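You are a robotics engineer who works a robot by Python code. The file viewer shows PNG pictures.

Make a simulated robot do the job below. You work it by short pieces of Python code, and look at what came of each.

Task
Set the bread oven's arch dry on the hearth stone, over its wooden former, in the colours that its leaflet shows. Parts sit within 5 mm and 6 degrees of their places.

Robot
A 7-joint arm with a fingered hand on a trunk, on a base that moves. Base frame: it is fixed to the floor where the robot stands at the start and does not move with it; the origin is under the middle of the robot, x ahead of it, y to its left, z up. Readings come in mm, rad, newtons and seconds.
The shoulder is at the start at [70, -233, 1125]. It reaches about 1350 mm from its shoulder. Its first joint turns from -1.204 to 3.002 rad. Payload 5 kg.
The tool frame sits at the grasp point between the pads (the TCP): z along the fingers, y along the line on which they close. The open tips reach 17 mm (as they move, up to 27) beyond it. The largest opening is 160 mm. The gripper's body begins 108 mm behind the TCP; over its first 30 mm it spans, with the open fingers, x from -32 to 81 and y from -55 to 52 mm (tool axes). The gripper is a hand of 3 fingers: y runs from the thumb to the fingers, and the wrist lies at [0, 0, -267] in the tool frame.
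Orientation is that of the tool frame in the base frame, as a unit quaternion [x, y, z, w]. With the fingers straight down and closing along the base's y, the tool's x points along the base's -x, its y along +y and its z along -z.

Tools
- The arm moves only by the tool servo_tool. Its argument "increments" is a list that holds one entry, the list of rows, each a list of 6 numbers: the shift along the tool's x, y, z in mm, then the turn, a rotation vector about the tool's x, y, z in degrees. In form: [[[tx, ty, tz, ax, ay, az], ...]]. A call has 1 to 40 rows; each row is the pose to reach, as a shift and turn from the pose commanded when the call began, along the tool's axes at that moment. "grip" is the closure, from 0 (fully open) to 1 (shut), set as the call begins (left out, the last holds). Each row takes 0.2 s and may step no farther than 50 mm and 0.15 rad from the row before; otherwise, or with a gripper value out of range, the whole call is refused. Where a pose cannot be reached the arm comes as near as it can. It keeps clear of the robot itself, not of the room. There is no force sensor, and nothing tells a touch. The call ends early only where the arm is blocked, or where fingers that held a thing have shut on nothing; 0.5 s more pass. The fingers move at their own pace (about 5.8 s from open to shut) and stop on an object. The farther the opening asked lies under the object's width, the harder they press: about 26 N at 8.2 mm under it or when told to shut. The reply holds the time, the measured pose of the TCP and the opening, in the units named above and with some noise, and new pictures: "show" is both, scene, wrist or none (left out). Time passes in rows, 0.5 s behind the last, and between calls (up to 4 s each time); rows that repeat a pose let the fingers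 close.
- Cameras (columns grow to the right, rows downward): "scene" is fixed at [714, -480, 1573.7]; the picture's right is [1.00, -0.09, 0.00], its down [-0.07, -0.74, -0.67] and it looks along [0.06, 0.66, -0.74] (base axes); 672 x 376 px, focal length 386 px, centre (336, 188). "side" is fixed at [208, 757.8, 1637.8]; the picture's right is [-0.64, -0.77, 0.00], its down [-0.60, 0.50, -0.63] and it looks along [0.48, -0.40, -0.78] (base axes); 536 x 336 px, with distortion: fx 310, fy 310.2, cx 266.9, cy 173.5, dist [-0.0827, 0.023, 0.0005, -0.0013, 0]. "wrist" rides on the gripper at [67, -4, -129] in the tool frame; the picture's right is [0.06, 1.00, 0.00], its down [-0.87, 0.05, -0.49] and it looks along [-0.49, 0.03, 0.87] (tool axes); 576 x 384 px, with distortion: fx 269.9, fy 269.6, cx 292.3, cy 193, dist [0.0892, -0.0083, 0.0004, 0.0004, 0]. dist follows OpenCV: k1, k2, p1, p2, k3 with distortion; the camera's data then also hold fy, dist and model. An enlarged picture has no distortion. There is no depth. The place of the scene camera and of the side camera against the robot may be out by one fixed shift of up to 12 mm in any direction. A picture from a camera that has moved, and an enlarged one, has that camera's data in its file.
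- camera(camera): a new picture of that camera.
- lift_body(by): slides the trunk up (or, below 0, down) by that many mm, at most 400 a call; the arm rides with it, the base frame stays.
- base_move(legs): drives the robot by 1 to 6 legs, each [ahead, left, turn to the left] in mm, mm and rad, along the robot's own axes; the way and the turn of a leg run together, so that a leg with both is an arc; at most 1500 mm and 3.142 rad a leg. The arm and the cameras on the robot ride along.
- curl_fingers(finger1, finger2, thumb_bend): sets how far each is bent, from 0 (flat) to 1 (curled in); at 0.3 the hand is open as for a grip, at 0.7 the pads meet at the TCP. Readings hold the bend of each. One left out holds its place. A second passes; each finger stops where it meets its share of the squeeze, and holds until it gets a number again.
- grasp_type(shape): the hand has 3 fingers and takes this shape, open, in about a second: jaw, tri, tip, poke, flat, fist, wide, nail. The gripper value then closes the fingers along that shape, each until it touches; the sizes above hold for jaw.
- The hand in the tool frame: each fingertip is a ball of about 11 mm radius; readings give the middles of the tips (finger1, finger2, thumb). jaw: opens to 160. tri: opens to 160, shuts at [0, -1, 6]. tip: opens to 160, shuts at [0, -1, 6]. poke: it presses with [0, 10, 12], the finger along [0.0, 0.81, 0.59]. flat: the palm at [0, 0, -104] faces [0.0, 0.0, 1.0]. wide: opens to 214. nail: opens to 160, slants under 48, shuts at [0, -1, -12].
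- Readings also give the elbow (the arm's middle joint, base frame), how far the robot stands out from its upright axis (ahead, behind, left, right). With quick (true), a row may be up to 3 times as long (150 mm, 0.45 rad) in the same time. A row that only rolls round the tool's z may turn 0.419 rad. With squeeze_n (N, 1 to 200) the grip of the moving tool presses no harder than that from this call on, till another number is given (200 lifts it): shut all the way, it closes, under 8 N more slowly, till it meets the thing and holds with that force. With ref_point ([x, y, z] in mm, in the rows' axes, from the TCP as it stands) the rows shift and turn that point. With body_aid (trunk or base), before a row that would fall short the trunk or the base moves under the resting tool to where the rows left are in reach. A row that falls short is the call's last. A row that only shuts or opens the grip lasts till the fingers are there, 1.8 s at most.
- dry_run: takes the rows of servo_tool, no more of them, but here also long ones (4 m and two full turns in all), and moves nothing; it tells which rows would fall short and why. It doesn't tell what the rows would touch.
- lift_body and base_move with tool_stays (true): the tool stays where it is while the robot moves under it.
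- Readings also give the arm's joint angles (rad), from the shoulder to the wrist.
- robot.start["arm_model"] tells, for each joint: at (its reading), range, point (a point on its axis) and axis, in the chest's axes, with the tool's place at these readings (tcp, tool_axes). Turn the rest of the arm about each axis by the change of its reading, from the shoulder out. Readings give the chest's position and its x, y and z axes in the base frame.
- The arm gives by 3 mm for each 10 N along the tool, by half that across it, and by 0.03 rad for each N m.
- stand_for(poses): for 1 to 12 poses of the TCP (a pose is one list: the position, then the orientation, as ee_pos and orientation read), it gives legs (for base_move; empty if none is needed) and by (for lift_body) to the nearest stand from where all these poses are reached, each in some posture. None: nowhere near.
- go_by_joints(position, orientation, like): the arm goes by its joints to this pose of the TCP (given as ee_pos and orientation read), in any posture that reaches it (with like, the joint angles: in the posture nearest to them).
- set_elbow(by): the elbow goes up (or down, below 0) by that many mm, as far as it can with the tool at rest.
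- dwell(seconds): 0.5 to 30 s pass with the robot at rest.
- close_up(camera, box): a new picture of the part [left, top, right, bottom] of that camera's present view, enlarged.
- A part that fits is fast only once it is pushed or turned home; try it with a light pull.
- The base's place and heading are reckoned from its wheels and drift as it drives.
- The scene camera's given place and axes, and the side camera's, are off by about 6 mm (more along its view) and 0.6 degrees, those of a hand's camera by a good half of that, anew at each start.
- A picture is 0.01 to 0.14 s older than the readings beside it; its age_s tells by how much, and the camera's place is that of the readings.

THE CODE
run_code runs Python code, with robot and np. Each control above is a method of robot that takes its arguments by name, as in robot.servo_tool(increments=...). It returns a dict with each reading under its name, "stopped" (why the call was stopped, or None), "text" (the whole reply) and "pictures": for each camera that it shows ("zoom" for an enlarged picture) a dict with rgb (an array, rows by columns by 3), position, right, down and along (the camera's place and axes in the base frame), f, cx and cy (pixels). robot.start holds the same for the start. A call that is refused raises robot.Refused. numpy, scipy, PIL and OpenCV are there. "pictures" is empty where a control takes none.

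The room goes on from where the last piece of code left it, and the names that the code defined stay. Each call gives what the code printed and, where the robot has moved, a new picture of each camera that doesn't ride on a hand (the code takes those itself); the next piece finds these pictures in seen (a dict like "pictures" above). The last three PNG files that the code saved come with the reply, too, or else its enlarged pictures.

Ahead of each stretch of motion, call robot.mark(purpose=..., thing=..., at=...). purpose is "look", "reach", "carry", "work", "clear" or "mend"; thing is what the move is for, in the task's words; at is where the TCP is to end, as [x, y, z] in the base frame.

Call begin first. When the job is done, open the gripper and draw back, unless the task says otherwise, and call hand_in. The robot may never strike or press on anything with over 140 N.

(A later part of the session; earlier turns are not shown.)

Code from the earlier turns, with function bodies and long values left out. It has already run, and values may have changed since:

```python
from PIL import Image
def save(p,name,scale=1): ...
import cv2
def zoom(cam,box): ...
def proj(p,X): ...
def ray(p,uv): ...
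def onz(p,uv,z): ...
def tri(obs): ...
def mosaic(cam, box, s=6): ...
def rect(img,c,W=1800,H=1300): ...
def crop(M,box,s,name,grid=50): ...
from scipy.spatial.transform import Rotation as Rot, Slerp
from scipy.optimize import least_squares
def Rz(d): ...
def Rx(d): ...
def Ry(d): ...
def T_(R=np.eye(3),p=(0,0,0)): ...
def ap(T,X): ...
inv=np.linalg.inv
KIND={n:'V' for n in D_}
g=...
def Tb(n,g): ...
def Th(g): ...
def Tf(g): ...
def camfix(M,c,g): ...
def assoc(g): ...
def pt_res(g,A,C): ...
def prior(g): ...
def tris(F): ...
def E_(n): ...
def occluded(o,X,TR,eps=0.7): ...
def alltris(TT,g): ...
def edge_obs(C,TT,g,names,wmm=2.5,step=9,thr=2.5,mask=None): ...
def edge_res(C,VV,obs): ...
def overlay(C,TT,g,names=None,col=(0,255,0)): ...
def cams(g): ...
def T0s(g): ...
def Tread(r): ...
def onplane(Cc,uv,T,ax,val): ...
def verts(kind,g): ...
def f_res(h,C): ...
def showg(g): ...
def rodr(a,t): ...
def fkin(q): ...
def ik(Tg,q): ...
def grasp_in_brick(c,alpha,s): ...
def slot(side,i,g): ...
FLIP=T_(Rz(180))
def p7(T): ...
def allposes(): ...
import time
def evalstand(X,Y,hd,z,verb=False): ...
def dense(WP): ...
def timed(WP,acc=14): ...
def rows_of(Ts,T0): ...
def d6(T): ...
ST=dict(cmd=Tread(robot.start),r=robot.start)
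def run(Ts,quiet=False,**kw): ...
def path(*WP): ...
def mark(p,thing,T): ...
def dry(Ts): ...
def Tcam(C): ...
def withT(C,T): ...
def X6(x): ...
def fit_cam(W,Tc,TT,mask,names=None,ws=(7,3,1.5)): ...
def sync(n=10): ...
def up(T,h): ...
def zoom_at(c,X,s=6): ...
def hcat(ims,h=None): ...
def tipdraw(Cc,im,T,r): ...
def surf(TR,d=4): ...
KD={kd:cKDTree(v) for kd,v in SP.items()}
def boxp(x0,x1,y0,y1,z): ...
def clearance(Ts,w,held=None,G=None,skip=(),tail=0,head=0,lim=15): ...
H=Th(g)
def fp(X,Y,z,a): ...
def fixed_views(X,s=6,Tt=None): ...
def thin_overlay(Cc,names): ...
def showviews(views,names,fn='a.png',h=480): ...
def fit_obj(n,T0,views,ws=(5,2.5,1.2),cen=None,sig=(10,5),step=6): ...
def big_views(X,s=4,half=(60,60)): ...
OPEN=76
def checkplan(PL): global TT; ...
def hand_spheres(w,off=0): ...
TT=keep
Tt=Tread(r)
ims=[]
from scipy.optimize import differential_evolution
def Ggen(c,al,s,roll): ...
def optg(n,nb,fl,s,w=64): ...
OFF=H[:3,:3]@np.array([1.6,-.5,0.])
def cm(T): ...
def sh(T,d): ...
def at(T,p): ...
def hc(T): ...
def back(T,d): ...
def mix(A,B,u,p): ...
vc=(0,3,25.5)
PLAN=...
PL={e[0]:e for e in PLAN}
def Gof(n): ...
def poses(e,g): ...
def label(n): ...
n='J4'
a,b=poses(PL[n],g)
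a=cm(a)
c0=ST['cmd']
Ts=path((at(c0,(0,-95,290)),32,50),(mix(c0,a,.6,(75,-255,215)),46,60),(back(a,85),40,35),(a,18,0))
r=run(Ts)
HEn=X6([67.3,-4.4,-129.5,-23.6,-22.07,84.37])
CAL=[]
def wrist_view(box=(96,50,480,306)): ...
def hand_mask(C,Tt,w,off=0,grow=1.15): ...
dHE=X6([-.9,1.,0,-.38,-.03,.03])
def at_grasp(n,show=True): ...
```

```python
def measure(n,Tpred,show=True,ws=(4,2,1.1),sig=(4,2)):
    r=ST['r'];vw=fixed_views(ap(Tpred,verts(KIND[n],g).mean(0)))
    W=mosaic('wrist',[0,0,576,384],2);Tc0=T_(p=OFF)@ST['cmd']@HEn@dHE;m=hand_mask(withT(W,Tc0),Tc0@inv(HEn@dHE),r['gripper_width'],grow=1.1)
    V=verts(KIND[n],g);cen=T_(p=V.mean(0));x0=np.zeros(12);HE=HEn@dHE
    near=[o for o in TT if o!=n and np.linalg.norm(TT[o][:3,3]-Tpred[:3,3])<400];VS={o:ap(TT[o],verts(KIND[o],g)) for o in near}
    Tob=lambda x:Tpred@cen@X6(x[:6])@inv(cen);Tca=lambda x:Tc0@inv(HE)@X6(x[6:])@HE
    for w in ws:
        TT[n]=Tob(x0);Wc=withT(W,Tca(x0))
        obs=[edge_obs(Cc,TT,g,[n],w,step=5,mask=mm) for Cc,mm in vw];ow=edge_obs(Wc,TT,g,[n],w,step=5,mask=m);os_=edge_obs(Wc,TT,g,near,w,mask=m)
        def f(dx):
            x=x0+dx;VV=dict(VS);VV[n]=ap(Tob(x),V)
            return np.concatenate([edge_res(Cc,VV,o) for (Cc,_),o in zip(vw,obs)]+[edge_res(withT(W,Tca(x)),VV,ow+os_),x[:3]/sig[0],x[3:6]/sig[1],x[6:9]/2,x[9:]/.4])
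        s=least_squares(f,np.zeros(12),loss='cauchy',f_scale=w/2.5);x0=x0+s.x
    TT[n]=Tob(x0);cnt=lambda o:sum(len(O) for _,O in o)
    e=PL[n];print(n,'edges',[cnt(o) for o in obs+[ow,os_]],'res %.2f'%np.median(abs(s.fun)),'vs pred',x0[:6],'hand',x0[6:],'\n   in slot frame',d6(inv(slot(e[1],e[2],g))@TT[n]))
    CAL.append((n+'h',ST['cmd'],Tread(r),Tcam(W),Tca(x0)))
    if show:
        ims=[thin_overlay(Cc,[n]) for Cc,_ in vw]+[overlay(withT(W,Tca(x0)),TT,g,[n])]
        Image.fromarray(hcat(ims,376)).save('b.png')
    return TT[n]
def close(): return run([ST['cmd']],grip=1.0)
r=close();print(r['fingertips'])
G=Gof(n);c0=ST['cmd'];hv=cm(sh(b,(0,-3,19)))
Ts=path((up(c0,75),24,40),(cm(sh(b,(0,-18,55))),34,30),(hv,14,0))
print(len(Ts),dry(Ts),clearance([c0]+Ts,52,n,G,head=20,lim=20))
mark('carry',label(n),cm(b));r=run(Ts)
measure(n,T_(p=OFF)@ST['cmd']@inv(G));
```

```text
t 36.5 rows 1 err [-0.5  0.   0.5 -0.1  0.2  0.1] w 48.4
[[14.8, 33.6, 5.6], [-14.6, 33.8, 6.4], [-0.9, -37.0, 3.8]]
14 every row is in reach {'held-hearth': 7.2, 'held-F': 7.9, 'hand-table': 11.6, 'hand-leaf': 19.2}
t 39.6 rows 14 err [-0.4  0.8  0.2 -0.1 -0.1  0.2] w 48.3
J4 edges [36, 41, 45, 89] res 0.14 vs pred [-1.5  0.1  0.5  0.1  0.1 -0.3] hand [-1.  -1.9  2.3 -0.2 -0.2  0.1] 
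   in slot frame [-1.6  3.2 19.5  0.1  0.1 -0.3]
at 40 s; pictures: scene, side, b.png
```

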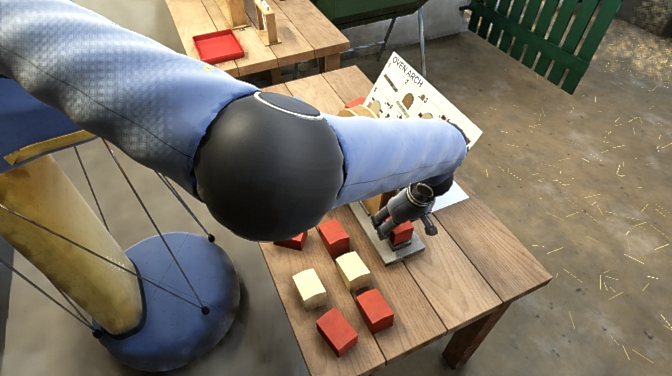

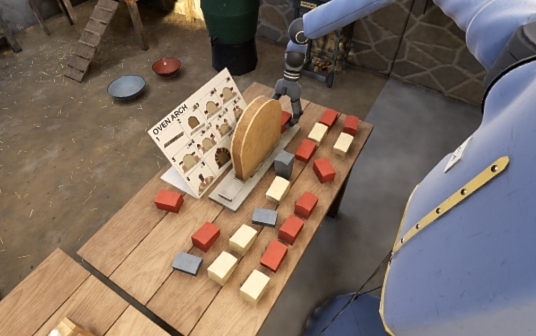

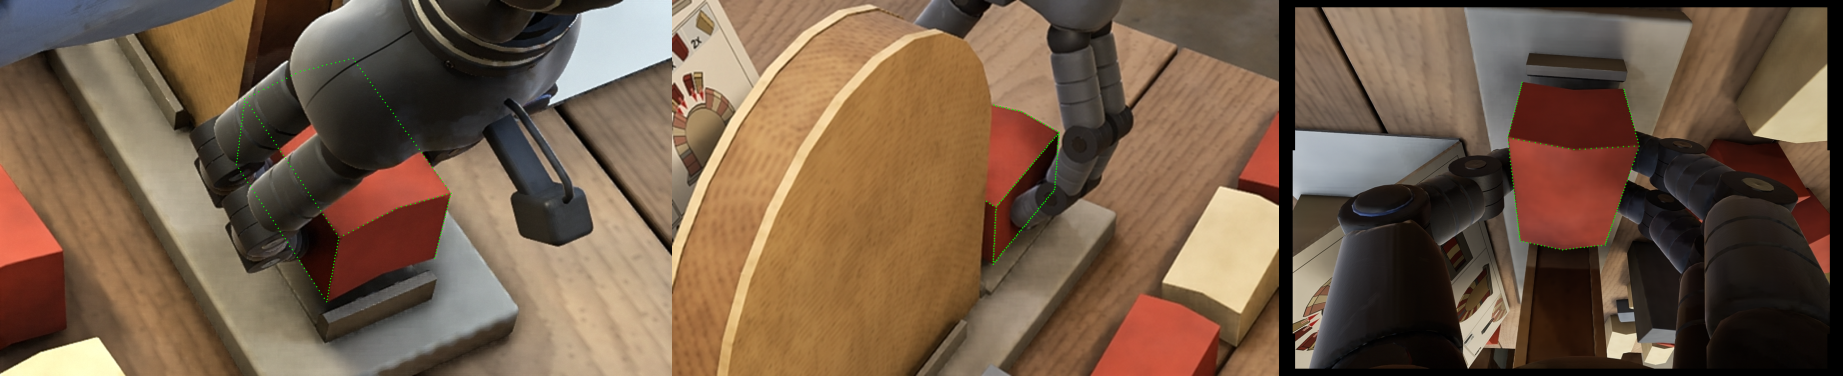

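```python
def lower(n,Tt,via=(0,.4,11),over=.4,v=5):
    Dl=lambda T:T@inv(TT[n])@ST['cmd']
    Te=Dl(Tt@T_(p=(0,0,-over)));Tv=Dl(Tt@T_(p=via))
    mark('carry',label(n),Te);return run(path((Tv,7,3),(Te,v,0)))
Tt=slot('R',0,g)@T_(p=(0,.2,0))
lower(n,Tt);measure(n,Tt,ws=(3,1.5,1.1));
```

```text
t 40.7 rows 4 err [-0.5 -0.4 -0.7  0.  -0.2  0.1] w 48.3
J4 edges [33, 40, 42, 80] res 0.16 vs pred [-0.3  0.2  0.9  0.2 -0.   0.1] hand [-1.2 -2.1  1.1 -0.2 -0.2 -0.1] 
   in slot frame [-0.3  0.5  0.9  0.2 -0.   0.1]
at 41 s; pictures: scene, side, b.png
```

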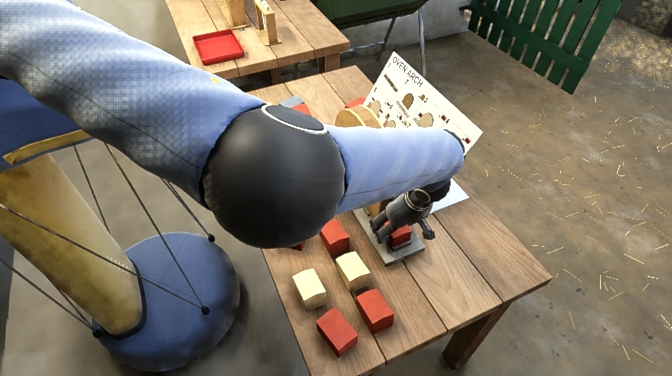

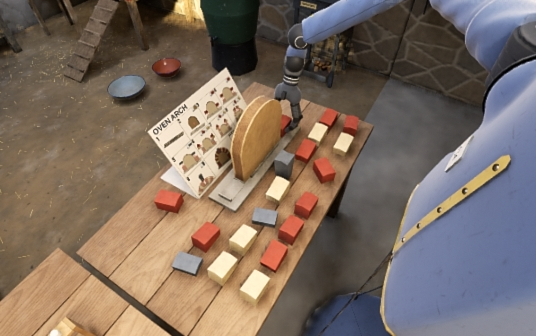

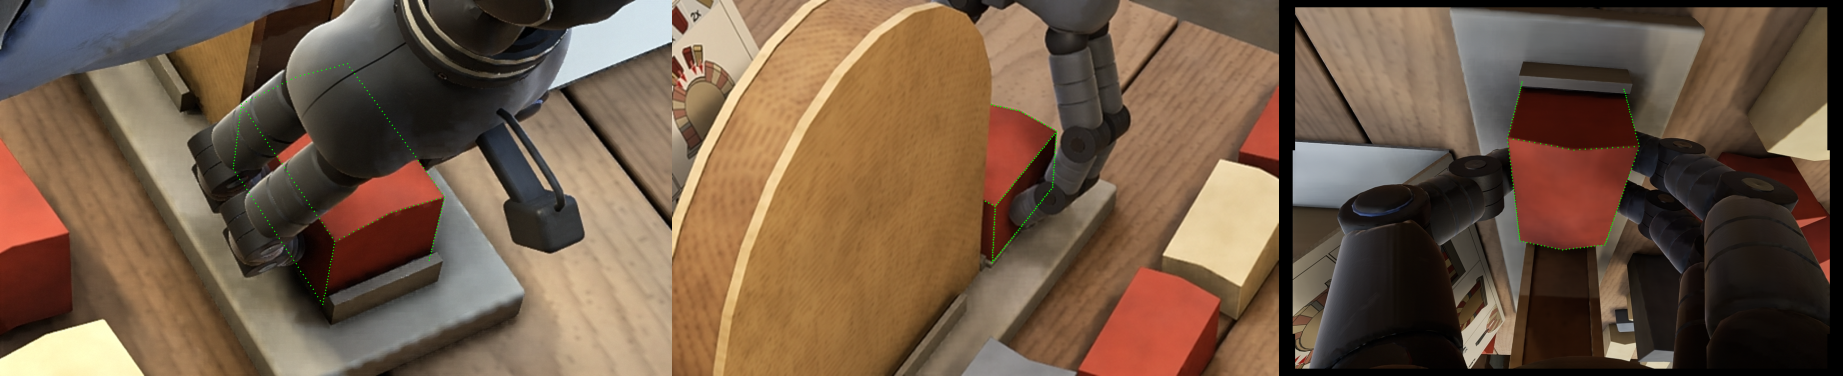

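```python
def release(n,w=OPEN,dz=-.4):
    mark('clear',label(n),back(ST['cmd'],70));run([up(ST['cmd'],dz)],grip=1-w/160);return measure(n,TT[n],ws=(3,1.5,1.1))
def plan_between(first,last,w,held=None,G=None,need=24,r0=50,r1=50):
    c0=ST['cmd'];A=first[-1][0];B=last[0][0];pa,pb=hc(A),hc(B);end=last[-1][0]
    cands=[(np.linalg.norm(pb-pa),None,0)]
    for u in(.25,.5,.75):
        for dx in(0,-40,-80,-120,-170,-220):
            for dz in(0,35,70,120,180):
                p=pa+(pb-pa)*u+(dx,0,dz);cands.append((np.linalg.norm(p-pa)+np.linalg.norm(pb-p)+1,p,u))
    cands.sort(key=lambda c:c[0]);best=None
    for L,p,u in cands:
        if p is not None and L<cands[0][0]+1.01: continue
        Ts=path(*(first+([] if p is None else [(mix(A,B,u,p),46,130)])+last))
        mid=[T for T in Ts if np.linalg.norm(T[:3,3]-c0[:3,3])>r0 and np.linalg.norm(T[:3,3]-end[:3,3])>r1]
        c=clearance(mid,w,held,G,lim=need) if mid else {}
        if not c: return Ts,p
        if best is None or min(c.values())>best[0]: best=(min(c.values()),c,p)
    raise RuntimeError(f'no path {best}')
def plan_reach(n,w=OPEN,ret=None,pre=None,stop=0):
    a=cm(poses(PL[n],g)[0]);c0=ST['cmd']
    first=ret or [(back(c0,85),30,45)];last=pre or [(up(back(a,45),50),46,45)]
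    Ts,p=plan_between(first,last+[(back(a,stop),20,0)],w,r0=62,r1=62-stop)
    c=clearance([c0]+Ts,w,lim=16);d=dry(Ts);print('reach',n,len(Ts),'rows via',p,d,c)
    return Ts,(min(c.values()) if c else 99),d
def hover_of(n):
    _,side,i=PL[n][:3];S=SL.get(n,slot(side,i,g));G=Gof(n)
    if i==0: h,p=(0,3,19),(0,22,65)
    elif i<3: h,p=(0,4,11),(0,24,58)
    elif i<9: h,p=(0,7,7),(0,42,42)
    return cm(S@T_(p=h)@G),cm(S@T_(p=p)@G),cm(S@G)
SL={}
def plan_carry(n,lift=None,pre=None):
    c0=ST['cmd'];G=Gof(n);hv,pr,b=hover_of(n)
    Ts,p=plan_between(lift or [(up(c0,90),28,45)],(pre or [(pr,44,35)])+[(hv,16,0)],52,n,G,need=20,r0=70,r1=45)
    c=clearance([c0]+Ts,52,n,G,head=20,lim=16);d=dry(Ts);print('carry',n,len(Ts),'rows via',p,d,c)
    return Ts,(min(c.values()) if c else 99),d
def do_reach(n,mn=4,**kw):
    Ts,c,d=plan_reach(n,**kw);assert c>=mn and d.startswith('every row'),'check'
    mark('reach',label(n),cm(poses(PL[n],g)[0]));run(Ts,grip=1-kw.get('w',OPEN)/160);return at_grasp(n)
def do_carry(n,mn=3,**kw):
    Ts,c,d=plan_carry(n,**kw);assert c>=mn and d.startswith('every row'),'check'
    r=close();assert 45<r['gripper_width']<53,r['text']
    mark('carry',label(n),hover_of(n)[2]);run(Ts);return measure(n,T_(p=OFF)@ST['cmd']@inv(Gof(n)))
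release(n)
OFF=H[:3,:3]@np.array([2.3,-.2,-.5])
t0=time.time();_=plan_reach('R4');print(time.time()-t0)
```

```text
t 41.8 rows 1 err [-1.   0.4 -0.1  0.  -0.2  0.1] w 74.9
J4 edges [35, 48, 59, 79] res 0.15 vs pred [-0.  -0.1 -0.   0.  -0.1 -0. ] hand [-0.8 -2.1  1.2 -0.1 -0.1 -0.1] 
   in slot frame [-0.3  0.5  0.9  0.2 -0.1  0.1]
reach R4 14 rows via None every row is in reach {'hand-J4': 7.2, 'hand-R4': 8.4, 'hand-table': 9.9, 'hand-R6': 11.6, 'hand-hearth': 13.6}
0.10999917984008789
at 42 s; pictures: scene, side, b.png
```

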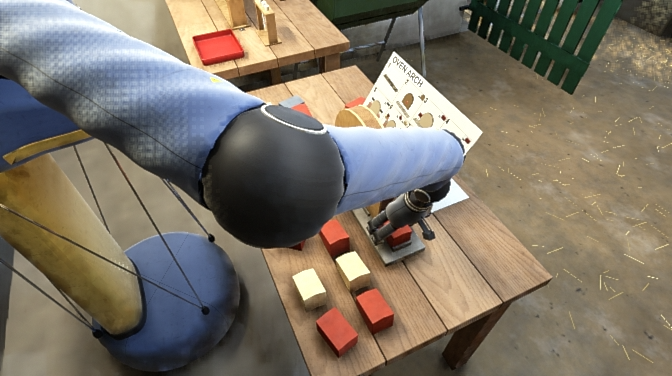

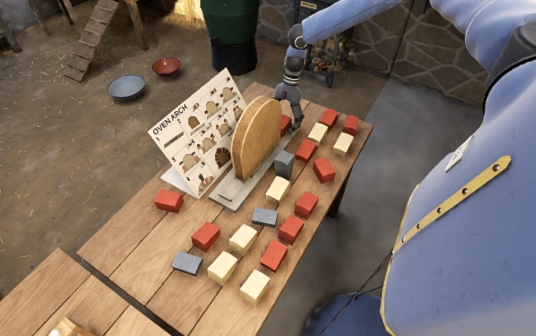

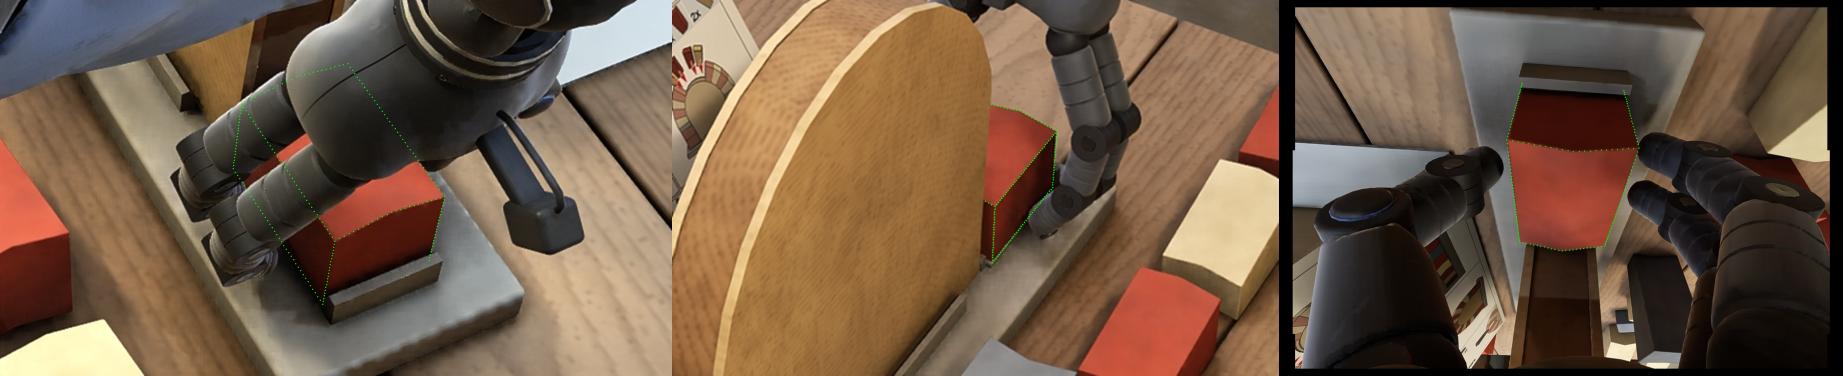

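```python
n='R4';SL[n]=slot('L',0,g)@T_(p=(0,.2,.9))
do_reach(n);do_carry(n);print(ST['r']['joint angles'])
```

```text
reach R4 14 rows via None every row is in reach {'hand-J4': 7.2, 'hand-R4': 8.4, 'hand-table': 9.9, 'hand-R6': 11.6, 'hand-hearth': 13.6}
t 45.0 rows 14 err [-0.   0.4 -0.1 -0.2 -0.   0. ] w 75.4
R4 ([39], 0.15) tool(model)-cmd, hearth axes [ 2.6  0.9 -1.2] rot [-0.1  0.3 -0.1]
Traceback (most recent call last):
  File "code33", line 2, in <module>
    do_reach(n);do_carry(n);print(ST['r']['joint angles'])
                ~~~~~~~~^^^
  File "code32", line 41, in do_carry
    Ts,c,d=plan_carry(n,**kw);assert c>=mn and d.startswith('every row'),'check'
           ~~~~~~~~~~^^^^^^^^
  File "code32", line 34, in plan_carry
    Ts,p=plan_between(lift or [(up(c0,90),28,45)],(pre or [(pr,44,35)])+[(hv,16,0)],52,n,G,need=20,r0=70,r1=45)
         ~~~~~~~~~~~~^^^^^^^^^^^^^^^^^^^^^^^^^^^^^^^^^^^^^^^^^^^^^^^^^^^^^^^^^^^^^^^^^^^^^^^^^^^^^^^^^^^^^^^^^^
  File "code32", line 18, in plan_between
    raise RuntimeError(f'no path {best}')
RuntimeError: no path (5.7, {'held-F': 5.7}, array([-284. ,   65.8,  103.2]))
at 45 s; pictures: scene, side, a.png
```

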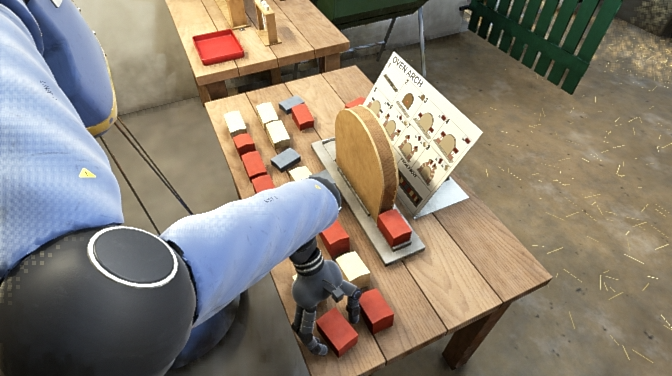

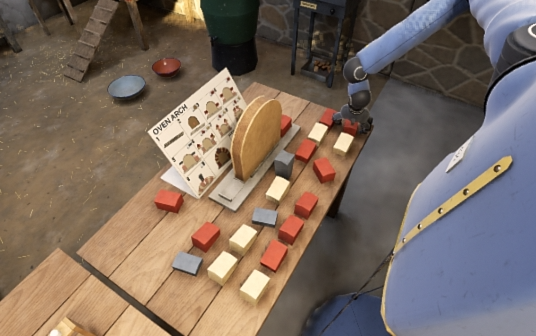

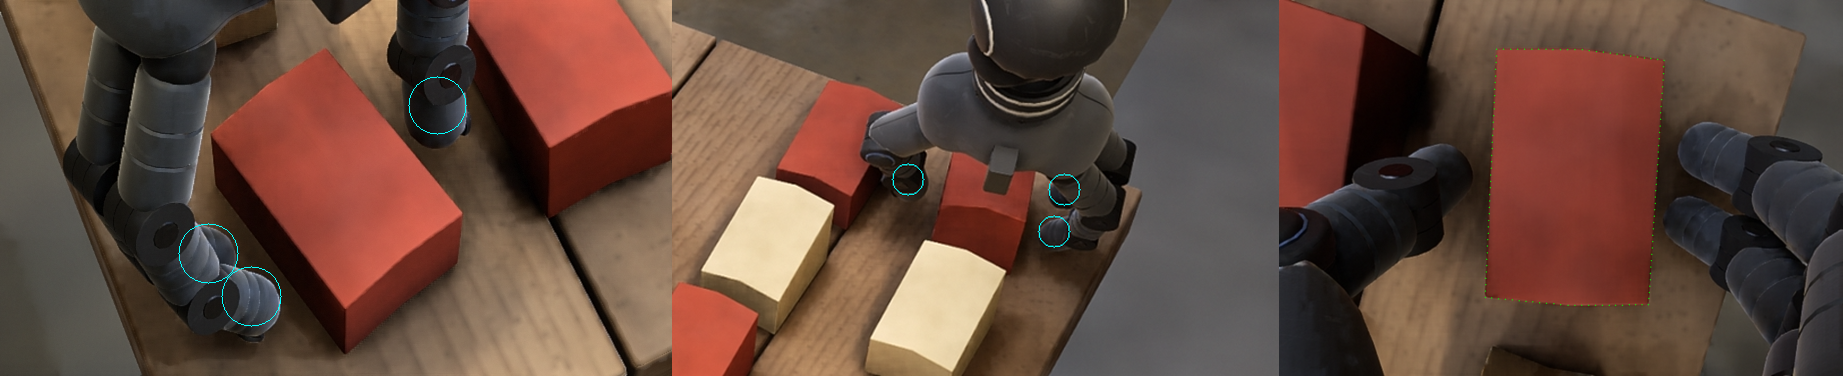

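```python
Z,m=wrist_view();Zc=withT(Z,CAL[-1][4]);vw=fixed_views(TT[n][:3,3]+[0,0,40]);Ttool=CAL[-1][4]@inv(HEn@dHE)
for o in([(Zc,(436,153)),(vw[0][0],(252,310))],[(Zc,(169.5,176)),(vw[0][0],(436,120))]):
    X,e=tri(o);print(ap(inv(Ttool),X),e)
print(ST['r']['fingertips'])
Image.fromarray(cv2.resize(tipdraw(vw[0][0],vw[0][0]['rgb'].copy(),Ttool,ST['r']),None,fx=2,fy=2,interpolation=cv2.INTER_CUBIC)).save('c.png')
def plan_carry(n,lift=None,pre=None):
    c0=ST['cmd'];G=Gof(n);hv,pr,b=hover_of(n);sg=1 if PL[n][1]=='L' else -1
    if pre is None:
        pre=[(pr,44,35)]
        if hc(c0)[0]<-60 and sg*hc(c0)[1]<sg*hc(pr)[1]+10: pre=[(sh(pr,(-125,sg*8,30)),46,80),(pr,36,35)]
    Ts,p=plan_between(lift or [(up(c0,90),28,45)],pre+[(hv,16,0)],52,n,G,need=20,r0=70,r1=45)
    c=clearance([c0]+Ts,52,n,G,head=20,lim=16);d=dry(Ts);print('carry',n,len(Ts),'rows via',p,d,c)
    return Ts,(min(c.values()) if c else 99),d
OFF=H[:3,:3]@np.array([2.8,.5,-1.])
do_carry(n);print(ST['r']['joint angles'])
```

```text
[14.4 49.9 11.9] [np.float64(0.37090326825391196), np.float64(0.3709032682537358)]
[  0.2 -47.5   9.2] [np.float64(0.3886645633063054), np.float64(0.38866456330619836)]
[[15.6, 48.4, 5.4], [-14.3, 48.6, 5.8], [-0.1, -50.3, 3.6]]
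carry R4 22 rows via [-188.4  -70.8  153.7] every row is in reach {'held-F': 8.1, 'held-hearth': 9.0, 'hand-table': 9.9}
t 46.7 rows 1 err [-0.  -0.2  0.7 -0.1 -0.2 -0.1] w 49.0
t 52.0 rows 22 err [-1.8 -0.5  0.   0.1 -0.2 -0.1] w 48.7
R4 edges [40, 20, 35, 64] res 0.19 vs pred [-1.2  3.8  1.3 -0.5 -0.2  0.4] hand [-4.7  0.4 -1.7  0.1  0.  -0.2] 
   in slot frame [-1.1  6.8 21.2 -0.5 -0.2  0.4]
[1.686, 0.112, -2.367, 1.67, -1.253, 0.033, -0.019]
at 52 s; pictures: scene, side, c.png, b.png
```

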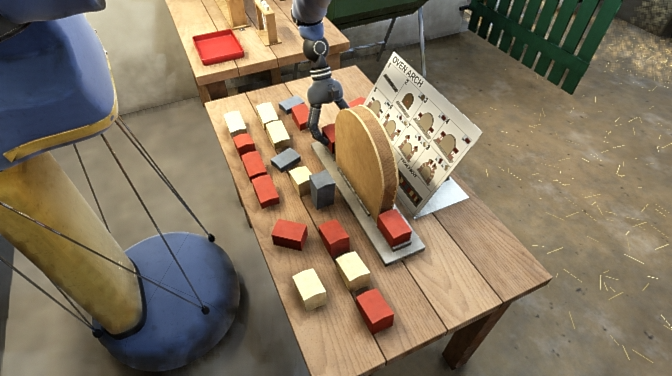

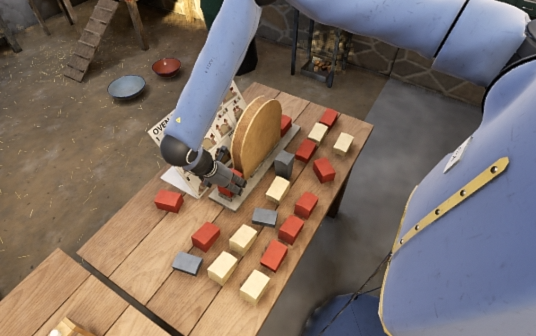

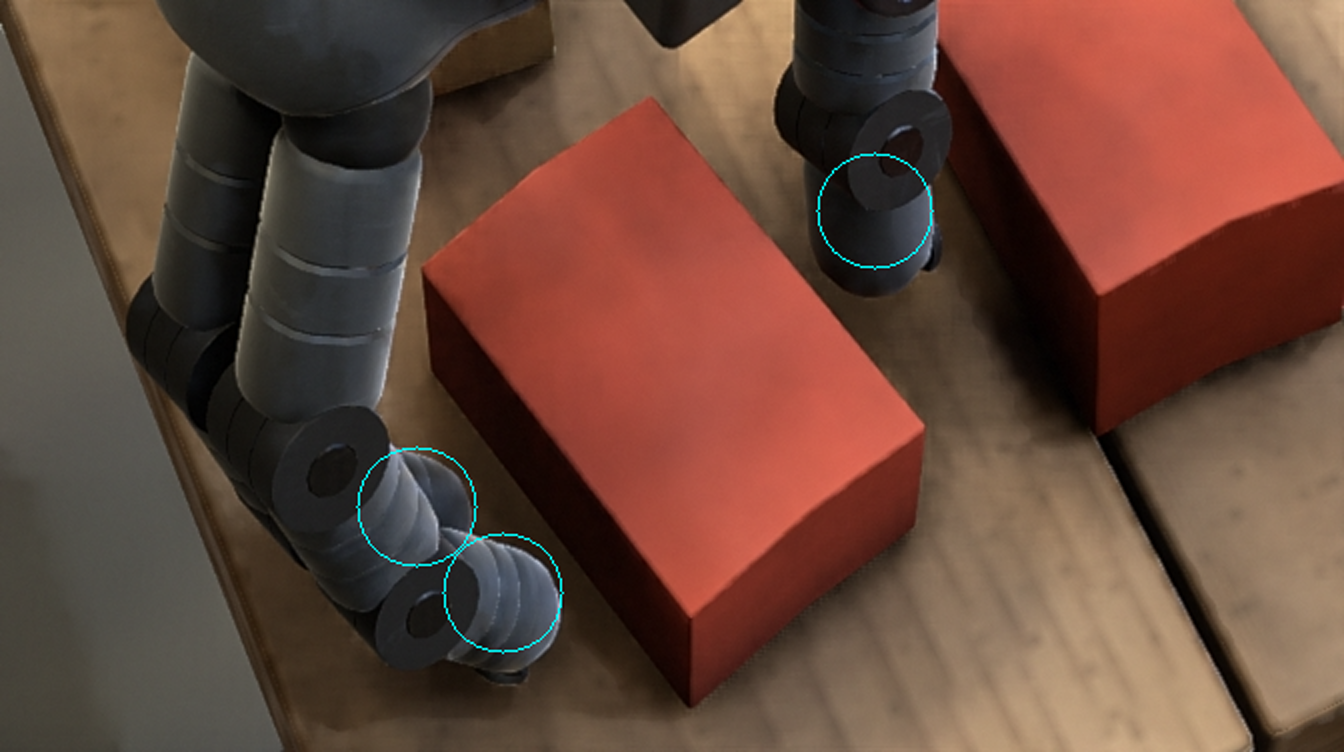

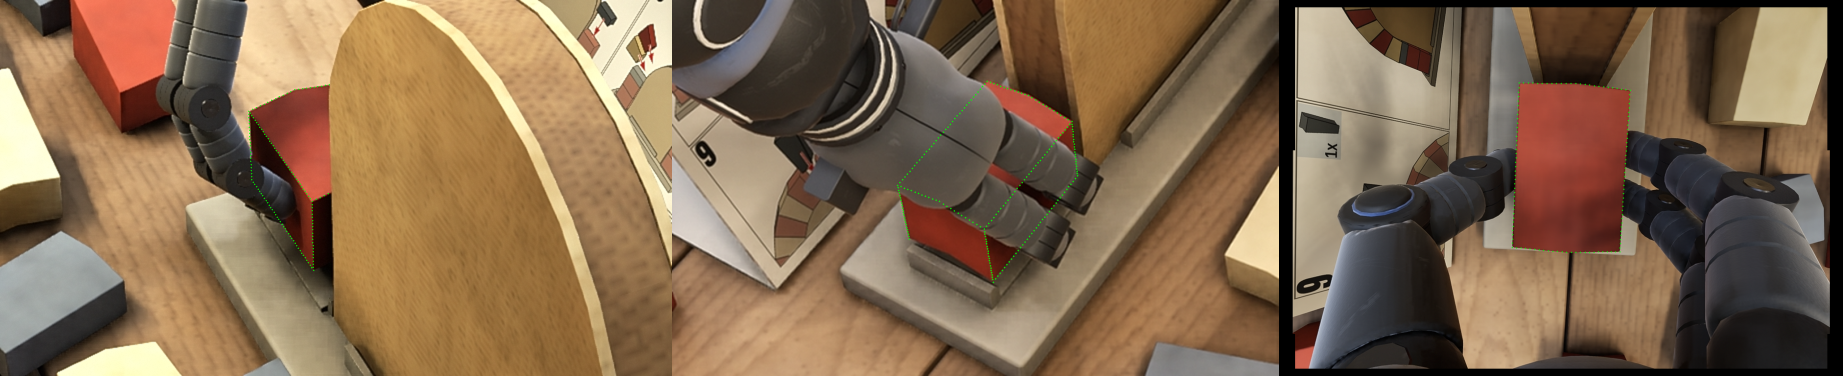

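```python
def hand_spheres(w,off=0):
    S=[];t=w/2+10.8
    for x,s,rr in((15,1,13.),(-15,1,13.),(0,-1,14.5)):
        tt=t+s*off
        ch=np.array([(tt,10 if s>0 else 9,11),(tt*.64+30.5,-8,rr-.5) if s>0 else (tt*.7+23,-16,rr-1),(tt*.42+48,-51,rr+1) if s>0 else (tt*.4+52.5,-52,rr+2),(42,-104,rr+1)])
        for a,b,m in zip(ch[:-1],ch[1:],(3,5,7)):
            for u in np.linspace(0,1,m,endpoint=False):
                y,z,q=a*(1-u)+b*u;S.append((x,s*y,z,q))
    for z in(-125,-145,-170):
        for y in(-36,-12,12,36):
            for x in(-14,14): S.append((x,y*(1 if z>-150 else .7),z,21))
    S+=[(0,0,-205,42),(0,0,-267,60),(72,-4,-136,19),(50,-4,-142,12),(-43,0,-135,14),(-43,0,-155,14)]
    return np.array(S)
def setdown(n,via=None,over=.7,tol=(1.5,1.5,1.6,1.5),w=OPEN):
    Tt=SL[n];i=PL[n][2]
    lower(n,Tt,via or ((0,.4,11) if i==0 else (0,.3,5)),over);measure(n,Tt,ws=(3,1.5,1.1));d=d6(inv(Tt)@TT[n])
    assert abs(d[0])<tol[0] and abs(d[1])<tol[1] and d[2]<tol[2] and abs(d[3:]).max()<tol[3],'not seated'
    release(n,w)
setdown(n)
```

```text
t 53.1 rows 4 err [-1.2 -0.8 -1.1  0.1  0.2  0.1] w 48.7
R4 edges [40, 22, 36, 45] res 0.18 vs pred [ 0.7 -0.5 -0.1 -0.1 -0.1 -0.3] hand [-3.9 -0.3 -1.9  0.   0.5 -0.1] 
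   in slot frame [ 0.7 -0.4  0.8 -0.1 -0.1 -0.3]
t 54.3 rows 1 err [-0.9 -0.8 -1.2  0.2  0.1  0. ] w 74.8
R4 edges [47, 22, 47, 43] res 0.18 vs pred [ 0.3 -0.3 -0.1  0.1  0.3 -0.1] hand [-3.5 -0.5 -2.   0.2  0.6  0. ] 
   in slot frame [ 0.9 -0.7  0.7 -0.1  0.1 -0.4]
at 54 s; pictures: scene, side, b.png
```

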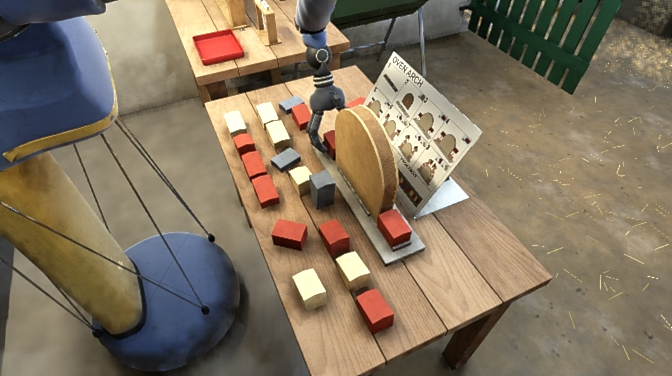

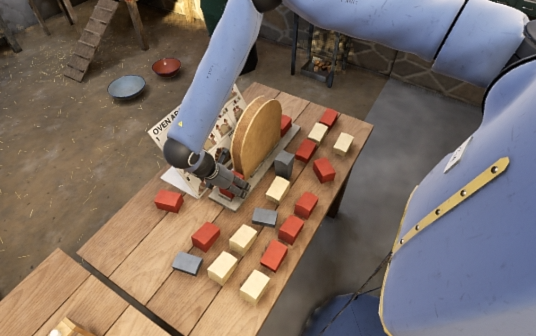

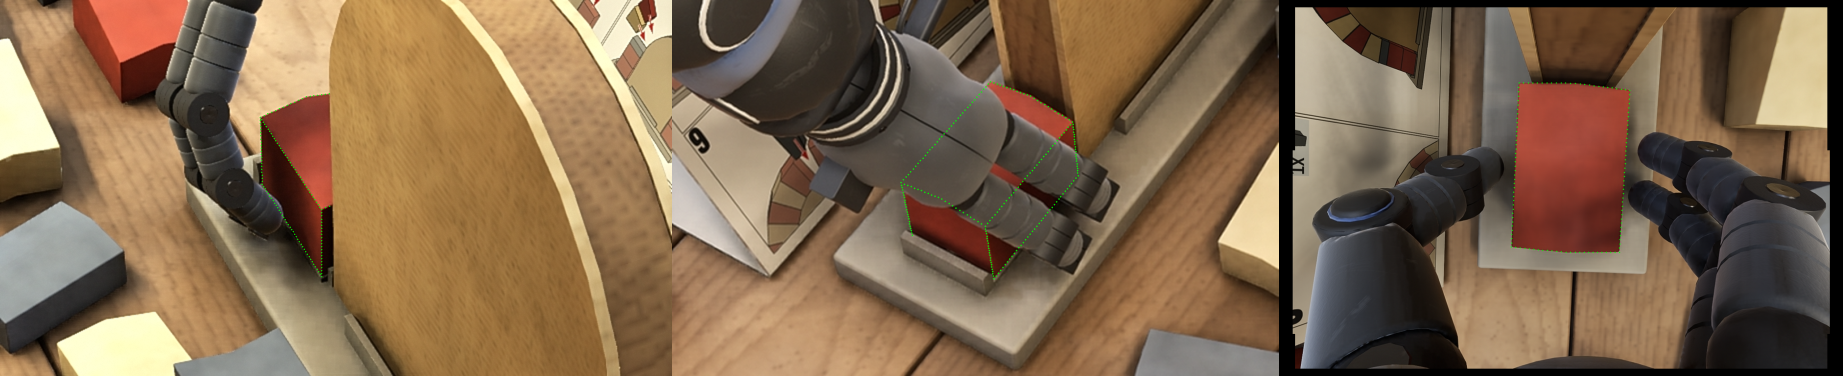

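```python
def off(T):
    HE=HEn@dHE;Pn=np.array([c[1][:3,3] for c in CAL]);O=np.array([(c[4]@inv(HE))[:3,3]-c[1][:3,3] for c in CAL])
    d=(Pn-T[:3,3])/300;w=np.exp(-.5*(d*d).sum(1))+.02;A=np.c_[np.ones(len(d)),d]
    return np.linalg.solve(A.T@(A*w[:,None])+np.diag([0,.5,.5,.5]),A.T@(O*w[:,None]))[0]
def cm(T): return T_(p=-off(T))@T
_measure=measure
def measure(n,Tpred=None,**kw):
    global OFF
    OFF=off(ST['cmd'])
    if Tpred is None: Tpred=T_(p=OFF)@ST['cmd']@inv(GM.get(n,Gof(n)))
    return _measure(n,Tpred,**kw)
GM={}
_clear=clearance
def clearance(Ts,w,*a,**kw): return _clear([T_(p=off(T))@T for T in Ts],w,*a,**kw)
def hover_of(n):
    _,side,i=PL[n][:3];S=SL[n];G=GM.get(n,Gof(n))
    if i==0: h,p=(0,3,19),(0,22,65)
    elif i<3: h,p=(0,4,11),(0,26,58)
    elif i<9: h,p=(0,7,8),(0,42,45)
    return cm(S@T_(p=h)@G),cm(S@T_(p=p)@G),cm(S@G)
def note_grasp(n,Ttool):
    G=Gof(n).copy();Gm=inv(TT[n]@(FLIP if PL[n][3] else np.eye(4)))@Ttool;G[:3,3]=Gm[:3,3];GM[n]=G;print('   grasp offset',Gm[:3,3]-Gof(n)[:3,3])
def do_reach(n,mn=4,**kw):
    Ts,c,d=plan_reach(n,**kw);assert c>=mn and d.startswith('every row'),'check'
    mark('reach',label(n),cm(poses(PL[n],g)[0]));run(Ts,grip=1-kw.get('w',OPEN)/160);Ttool=at_grasp(n)
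    if not kw.get('stop'): note_grasp(n,Ttool);assert abs(GM[n]-Gof(n)).max()<5
    return Ttool
def do_carry(n,mn=2,**kw):
    Ts,c,d=plan_carry(n,**kw);assert c>=mn and d.startswith('every row'),'check'
    r=close();assert 45<r['gripper_width']<53,r['text']
    mark('carry',label(n),hover_of(n)[2]);run(Ts);return measure(n)
n='J3';SL[n]=slot('L',1,g)@T_(p=(.7,0,.8))
print(H[:3,:3].T@off(poses(PL[n],g)[0]))
_=plan_reach(n)
```

```text
[ 2.9  5.6 -1.1]
Traceback (most recent call last):
  File "code36", line 34, in <module>
    _=plan_reach(n)
  File "code32", line 22, in plan_reach
    Ts,p=plan_between(first,last+[(back(a,stop),20,0)],w,r0=62,r1=62-stop)
         ~~~~~~~~~~~~^^^^^^^^^^^^^^^^^^^^^^^^^^^^^^^^^^^^^^^^^^^^^^^^^^^^^
  File "code32", line 18, in plan_between
    raise RuntimeError(f'no path {best}')
RuntimeError: no path (-3.9, {'hand-leaf': -3.9, 'hand-R4': 22.0}, array([-87.9, 310.7, 143.7]))
at 54 s; pictures: none, as the robot has not moved
```

```python
c0=ST['cmd']
for al,ro in((18,0),(18,-5),(18,5),(15,-5)):
    PL[n]=('J3','L',1,0,al,(0,6,30),ro);a=cm(poses(PL[n],g)[0])
    for d1 in((20,10,55),(35,16,55)):
        Ts=path((back(c0,85),30,45),(mix(c0,a,.8,(165,410,135)),46,60),(sh(a,d1),30,22),(a,18,0))
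        print(al,ro,d1,len(Ts),dry(Ts),clearance([c0]+Ts,OPEN,lim=25))
```

```text
18 0 (20, 10, 55) 17 every row is in reach {'hand-hearth': 8.5, 'hand-J3': 9.5, 'hand-R4': 10.5, 'hand-table': 10.6}
18 0 (35, 16, 55) 18 every row is in reach {'hand-hearth': 8.5, 'hand-J3': 8.9, 'hand-R4': 10.4, 'hand-table': 10.6}
18 -5 (20, 10, 55) 17 every row is in reach {'hand-table': 6.3, 'hand-hearth': 8.5, 'hand-J3': 9.9, 'hand-R4': 10.5}
18 -5 (35, 16, 55) 18 every row is in reach {'hand-table': 6.3, 'hand-hearth': 8.5, 'hand-J3': 9.3, 'hand-R4': 10.3}
18 5 (20, 10, 55) 17 every row is in reach {'hand-hearth': 8.5, 'hand-J3': 8.7, 'hand-R4': 10.5, 'hand-table': 11.9, 'hand-leaf': 21.1}
18 5 (35, 16, 55) 18 every row is in reach {'hand-J3': 8.0, 'hand-hearth': 8.5, 'hand-R4': 10.4, 'hand-table': 11.9, 'hand-leaf': 21.1}
15 -5 (20, 10, 55) 17 every row is in reach {'hand-table': 7.0, 'hand-hearth': 8.5, 'hand-J3': 9.9, 'hand-R4': 10.5}
15 -5 (35, 16, 55) 18 every row is in reach {'hand-table': 7.0, 'hand-hearth': 8.5, 'hand-J3': 9.4, 'hand-R4': 10.3}
at 54 s; pictures: scene, side
```

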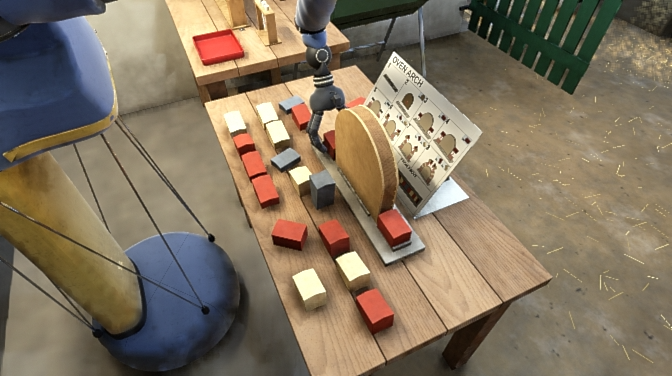

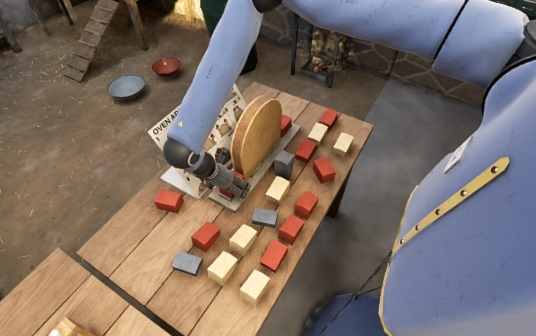

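```python
PL[n]=('J3','L',1,0,18,(0,6,30),0);a=cm(poses(PL[n],g)[0])
Ts=path((back(c0,85),30,45),(mix(c0,a,.8,(165,410,135)),46,60),(sh(a,(20,10,55)),30,22),(a,18,0))
mark('reach',label(n),a);run(Ts);note_grasp(n,at_grasp(n));print(ST['r']['text'])
c0=ST['cmd'];hv,pr,b=hover_of(n)
Ts=path((sh(c0,(0,14,60)),26,30),(mix(c0,b,.4,(60,345,150)),42,70),(pr,40,35),(hv,16,0))
print(len(Ts),dry(Ts),clearance([c0]+Ts,52,n,GM[n],head=20,lim=25))
```

```text
t 58.7 rows 17 err [-0.4 -0.7  1.1  0.1 -0.2 -0.1] w 75.5
J3 ([37], 0.18) tool(model)-cmd, hearth axes [ 3.8  3.1 -1.4] rot [-0.1 -0.3 -0.1]
   grasp offset [ 2.7  0.2 -0.2]
t: 58.7
ee_pos: [903.3, 642.3, 731.9]
orientation: [-0.307, 0.939, -0.049, -0.147]
gripper_width: 75.5
shape: jaw
bend: [0.51, 0.51, 0.51]
fingertips: [[14.6, 47.4, 6.0], [-15.0, 47.8, 5.4], [0.0, -50.3, 4.6]]
joint angles: [1.459, -0.11, -2.313, 0.691, -1.255, 0.644, 0.588]
elbow: [725.8, 411.7, 1271.7]
joints allow a turn about the tool's z of: [2.618, -3.84]
trunk travel left (down, up): [-750.0, 190.0]
robot x, y, heading: [95.8, 312.2, 0.381]
stands out: [1016.0, 280.0, 280.0, 311.0]
chest position: [103.6, 313.2, 1359.5]
chest axes: [[0.928, 0.3726, -0.0058], [-0.3726, 0.928, 0.0013], [0.0059, 0.001, 1.0]]
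16 every row is in reach {'held-F': 7.6, 'hand-table': 10.4, 'held-R4': 11.4, 'hand-leaf': 14.5, 'hand-R4': 22.8, 'held-table': 24.6}
at 59 s; pictures: scene, side, a.png
```

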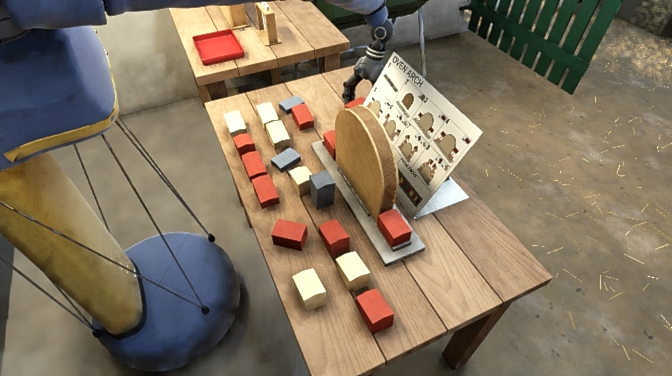

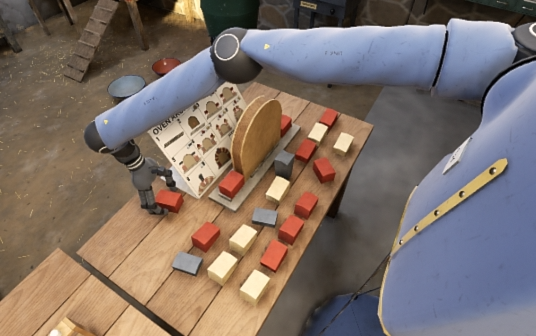

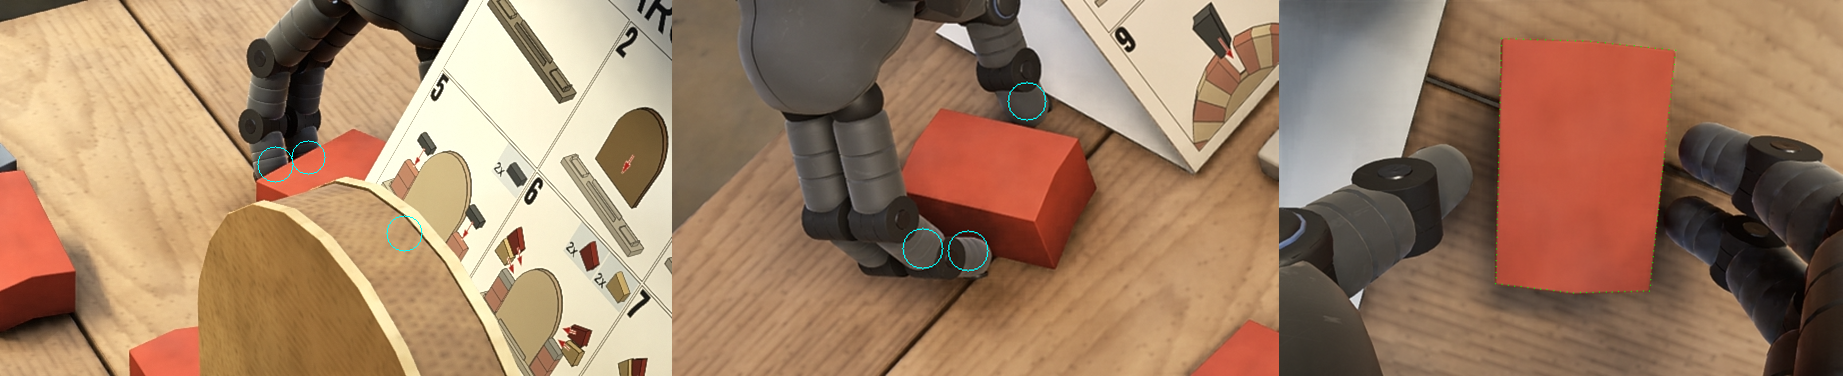

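```python
def note_grasp(n,Ttool):
    G=Gof(n).copy();Gm=inv(TT[n]@(FLIP if PL[n][3] else np.eye(4)))@Ttool;G[1:3,3]=Gm[1:3,3];GM[n]=G;d=Gm[:3,3]-Gof(n)[:3,3];print('   grasp offset',d);assert abs(d).max()<6
GM[n][0,3]=0;hv,pr,b=hover_of(n)
Ts=path((sh(c0,(-5,28,55)),26,30),(mix(c0,b,.4,(45,360,145)),42,70),(pr,40,35),(hv,16,0))
c=clearance([c0]+Ts,52,n,GM[n],head=20,lim=30);print(len(Ts),dry(Ts),c);assert c.get('hand-leaf',99)>18
r=close();assert 45<r['gripper_width']<53
mark('carry',label(n),b);run(Ts);measure(n);
```

```text
16 every row is in reach {'held-F': 7.6, 'hand-table': 10.4, 'held-R4': 11.4, 'held-table': 22.6, 'hand-R4': 23.5, 'hand-leaf': 27.7}
t 60.4 rows 1 err [-0.5 -0.3  1.5  0.  -0.1 -0.2] w 49.0
t 64.6 rows 16 err [-0.2  0.1  0.6  0.   0.   0.1] w 48.5
J3 edges [43, 36, 36, 110] res 0.17 vs pred [-1.7 -0.6  0.1  0.  -0.3  0. ] hand [ 0.6  0.1  0.6  0.1 -0.  -0.1] 
   in slot frame [-0.9  3.4 11.9  0.  -0.3  0. ]
at 65 s; pictures: scene, side, b.png
```

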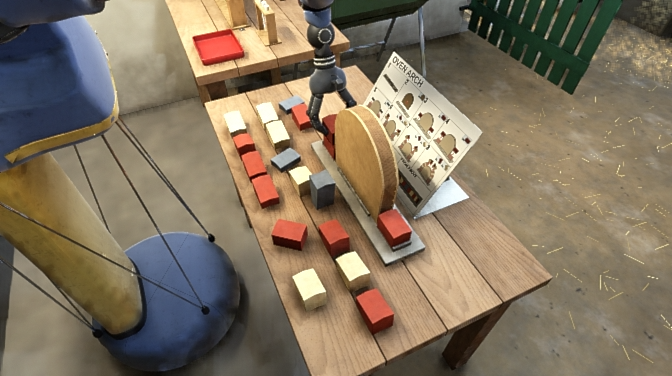

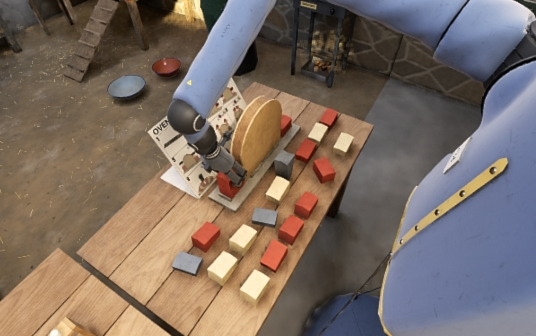

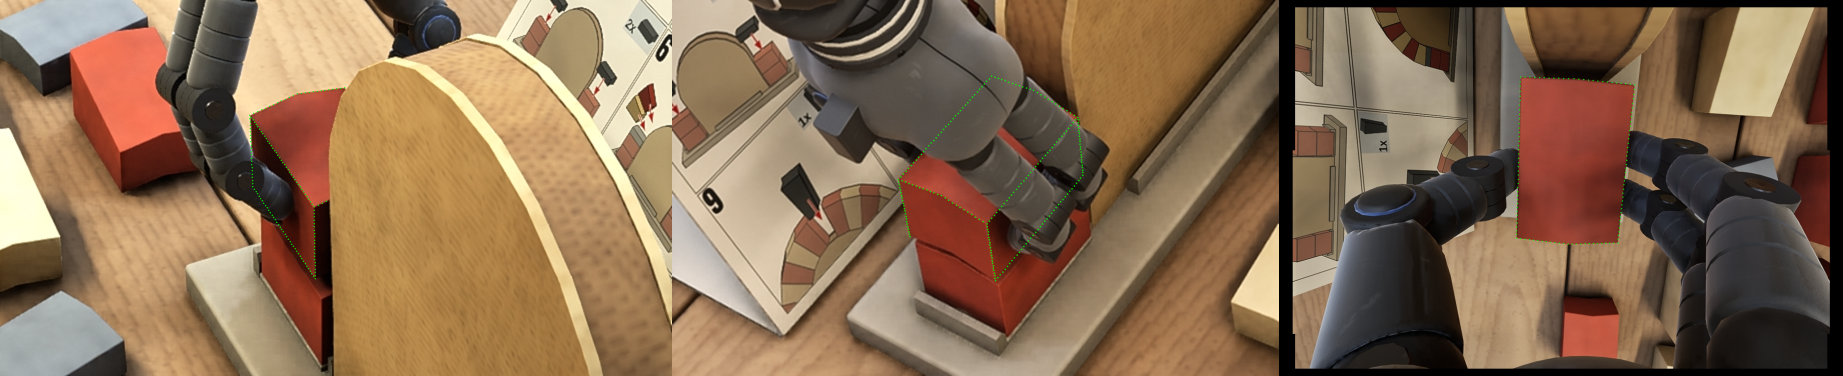

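```python
SL[n]=slot('L',1,g)@T_(p=(.4,0,.7));setdown(n)
n='J1';SL[n]=slot('R',1,g)@T_(p=(-.3,0,.9));PL[n]=('J1','R',1,1,18,(0,3,30),0)
_=plan_reach(n)
```

```text
t 65.5 rows 3 err [-0.3 -1.3 -0.9  0.  -0.2 -0.1] w 48.5
J3 edges [40, 36, 35, 103] res 0.16 vs pred [ 0.4  0.   0.4 -0.2  0.1  0. ] hand [ 0.8 -0.3 -0.6 -0.1 -0.3 -0.2] 
   in slot frame [ 0.7 -0.1  1.1 -0.2  0.1  0. ]
t 66.7 rows 1 err [ 0.8 -0.8  1.1 -0.1 -0.1 -0.1] w 74.9
J3 edges [48, 37, 47, 101] res 0.15 vs pred [ 0.2 -0.1 -0.   0.   0.1 -0.1] hand [ 0.8 -0.2  0.7 -0.1 -0.3 -0.2] 
   in slot frame [ 0.8 -0.1  1.1 -0.2  0.2 -0.1]
reach J1 17 rows via [-139.8  137.6  188.6] every row is in reach {'hand-J3': 9.6, 'hand-table': 10.6, 'hand-J1': 10.9}
at 67 s; pictures: scene, side, b.png
```

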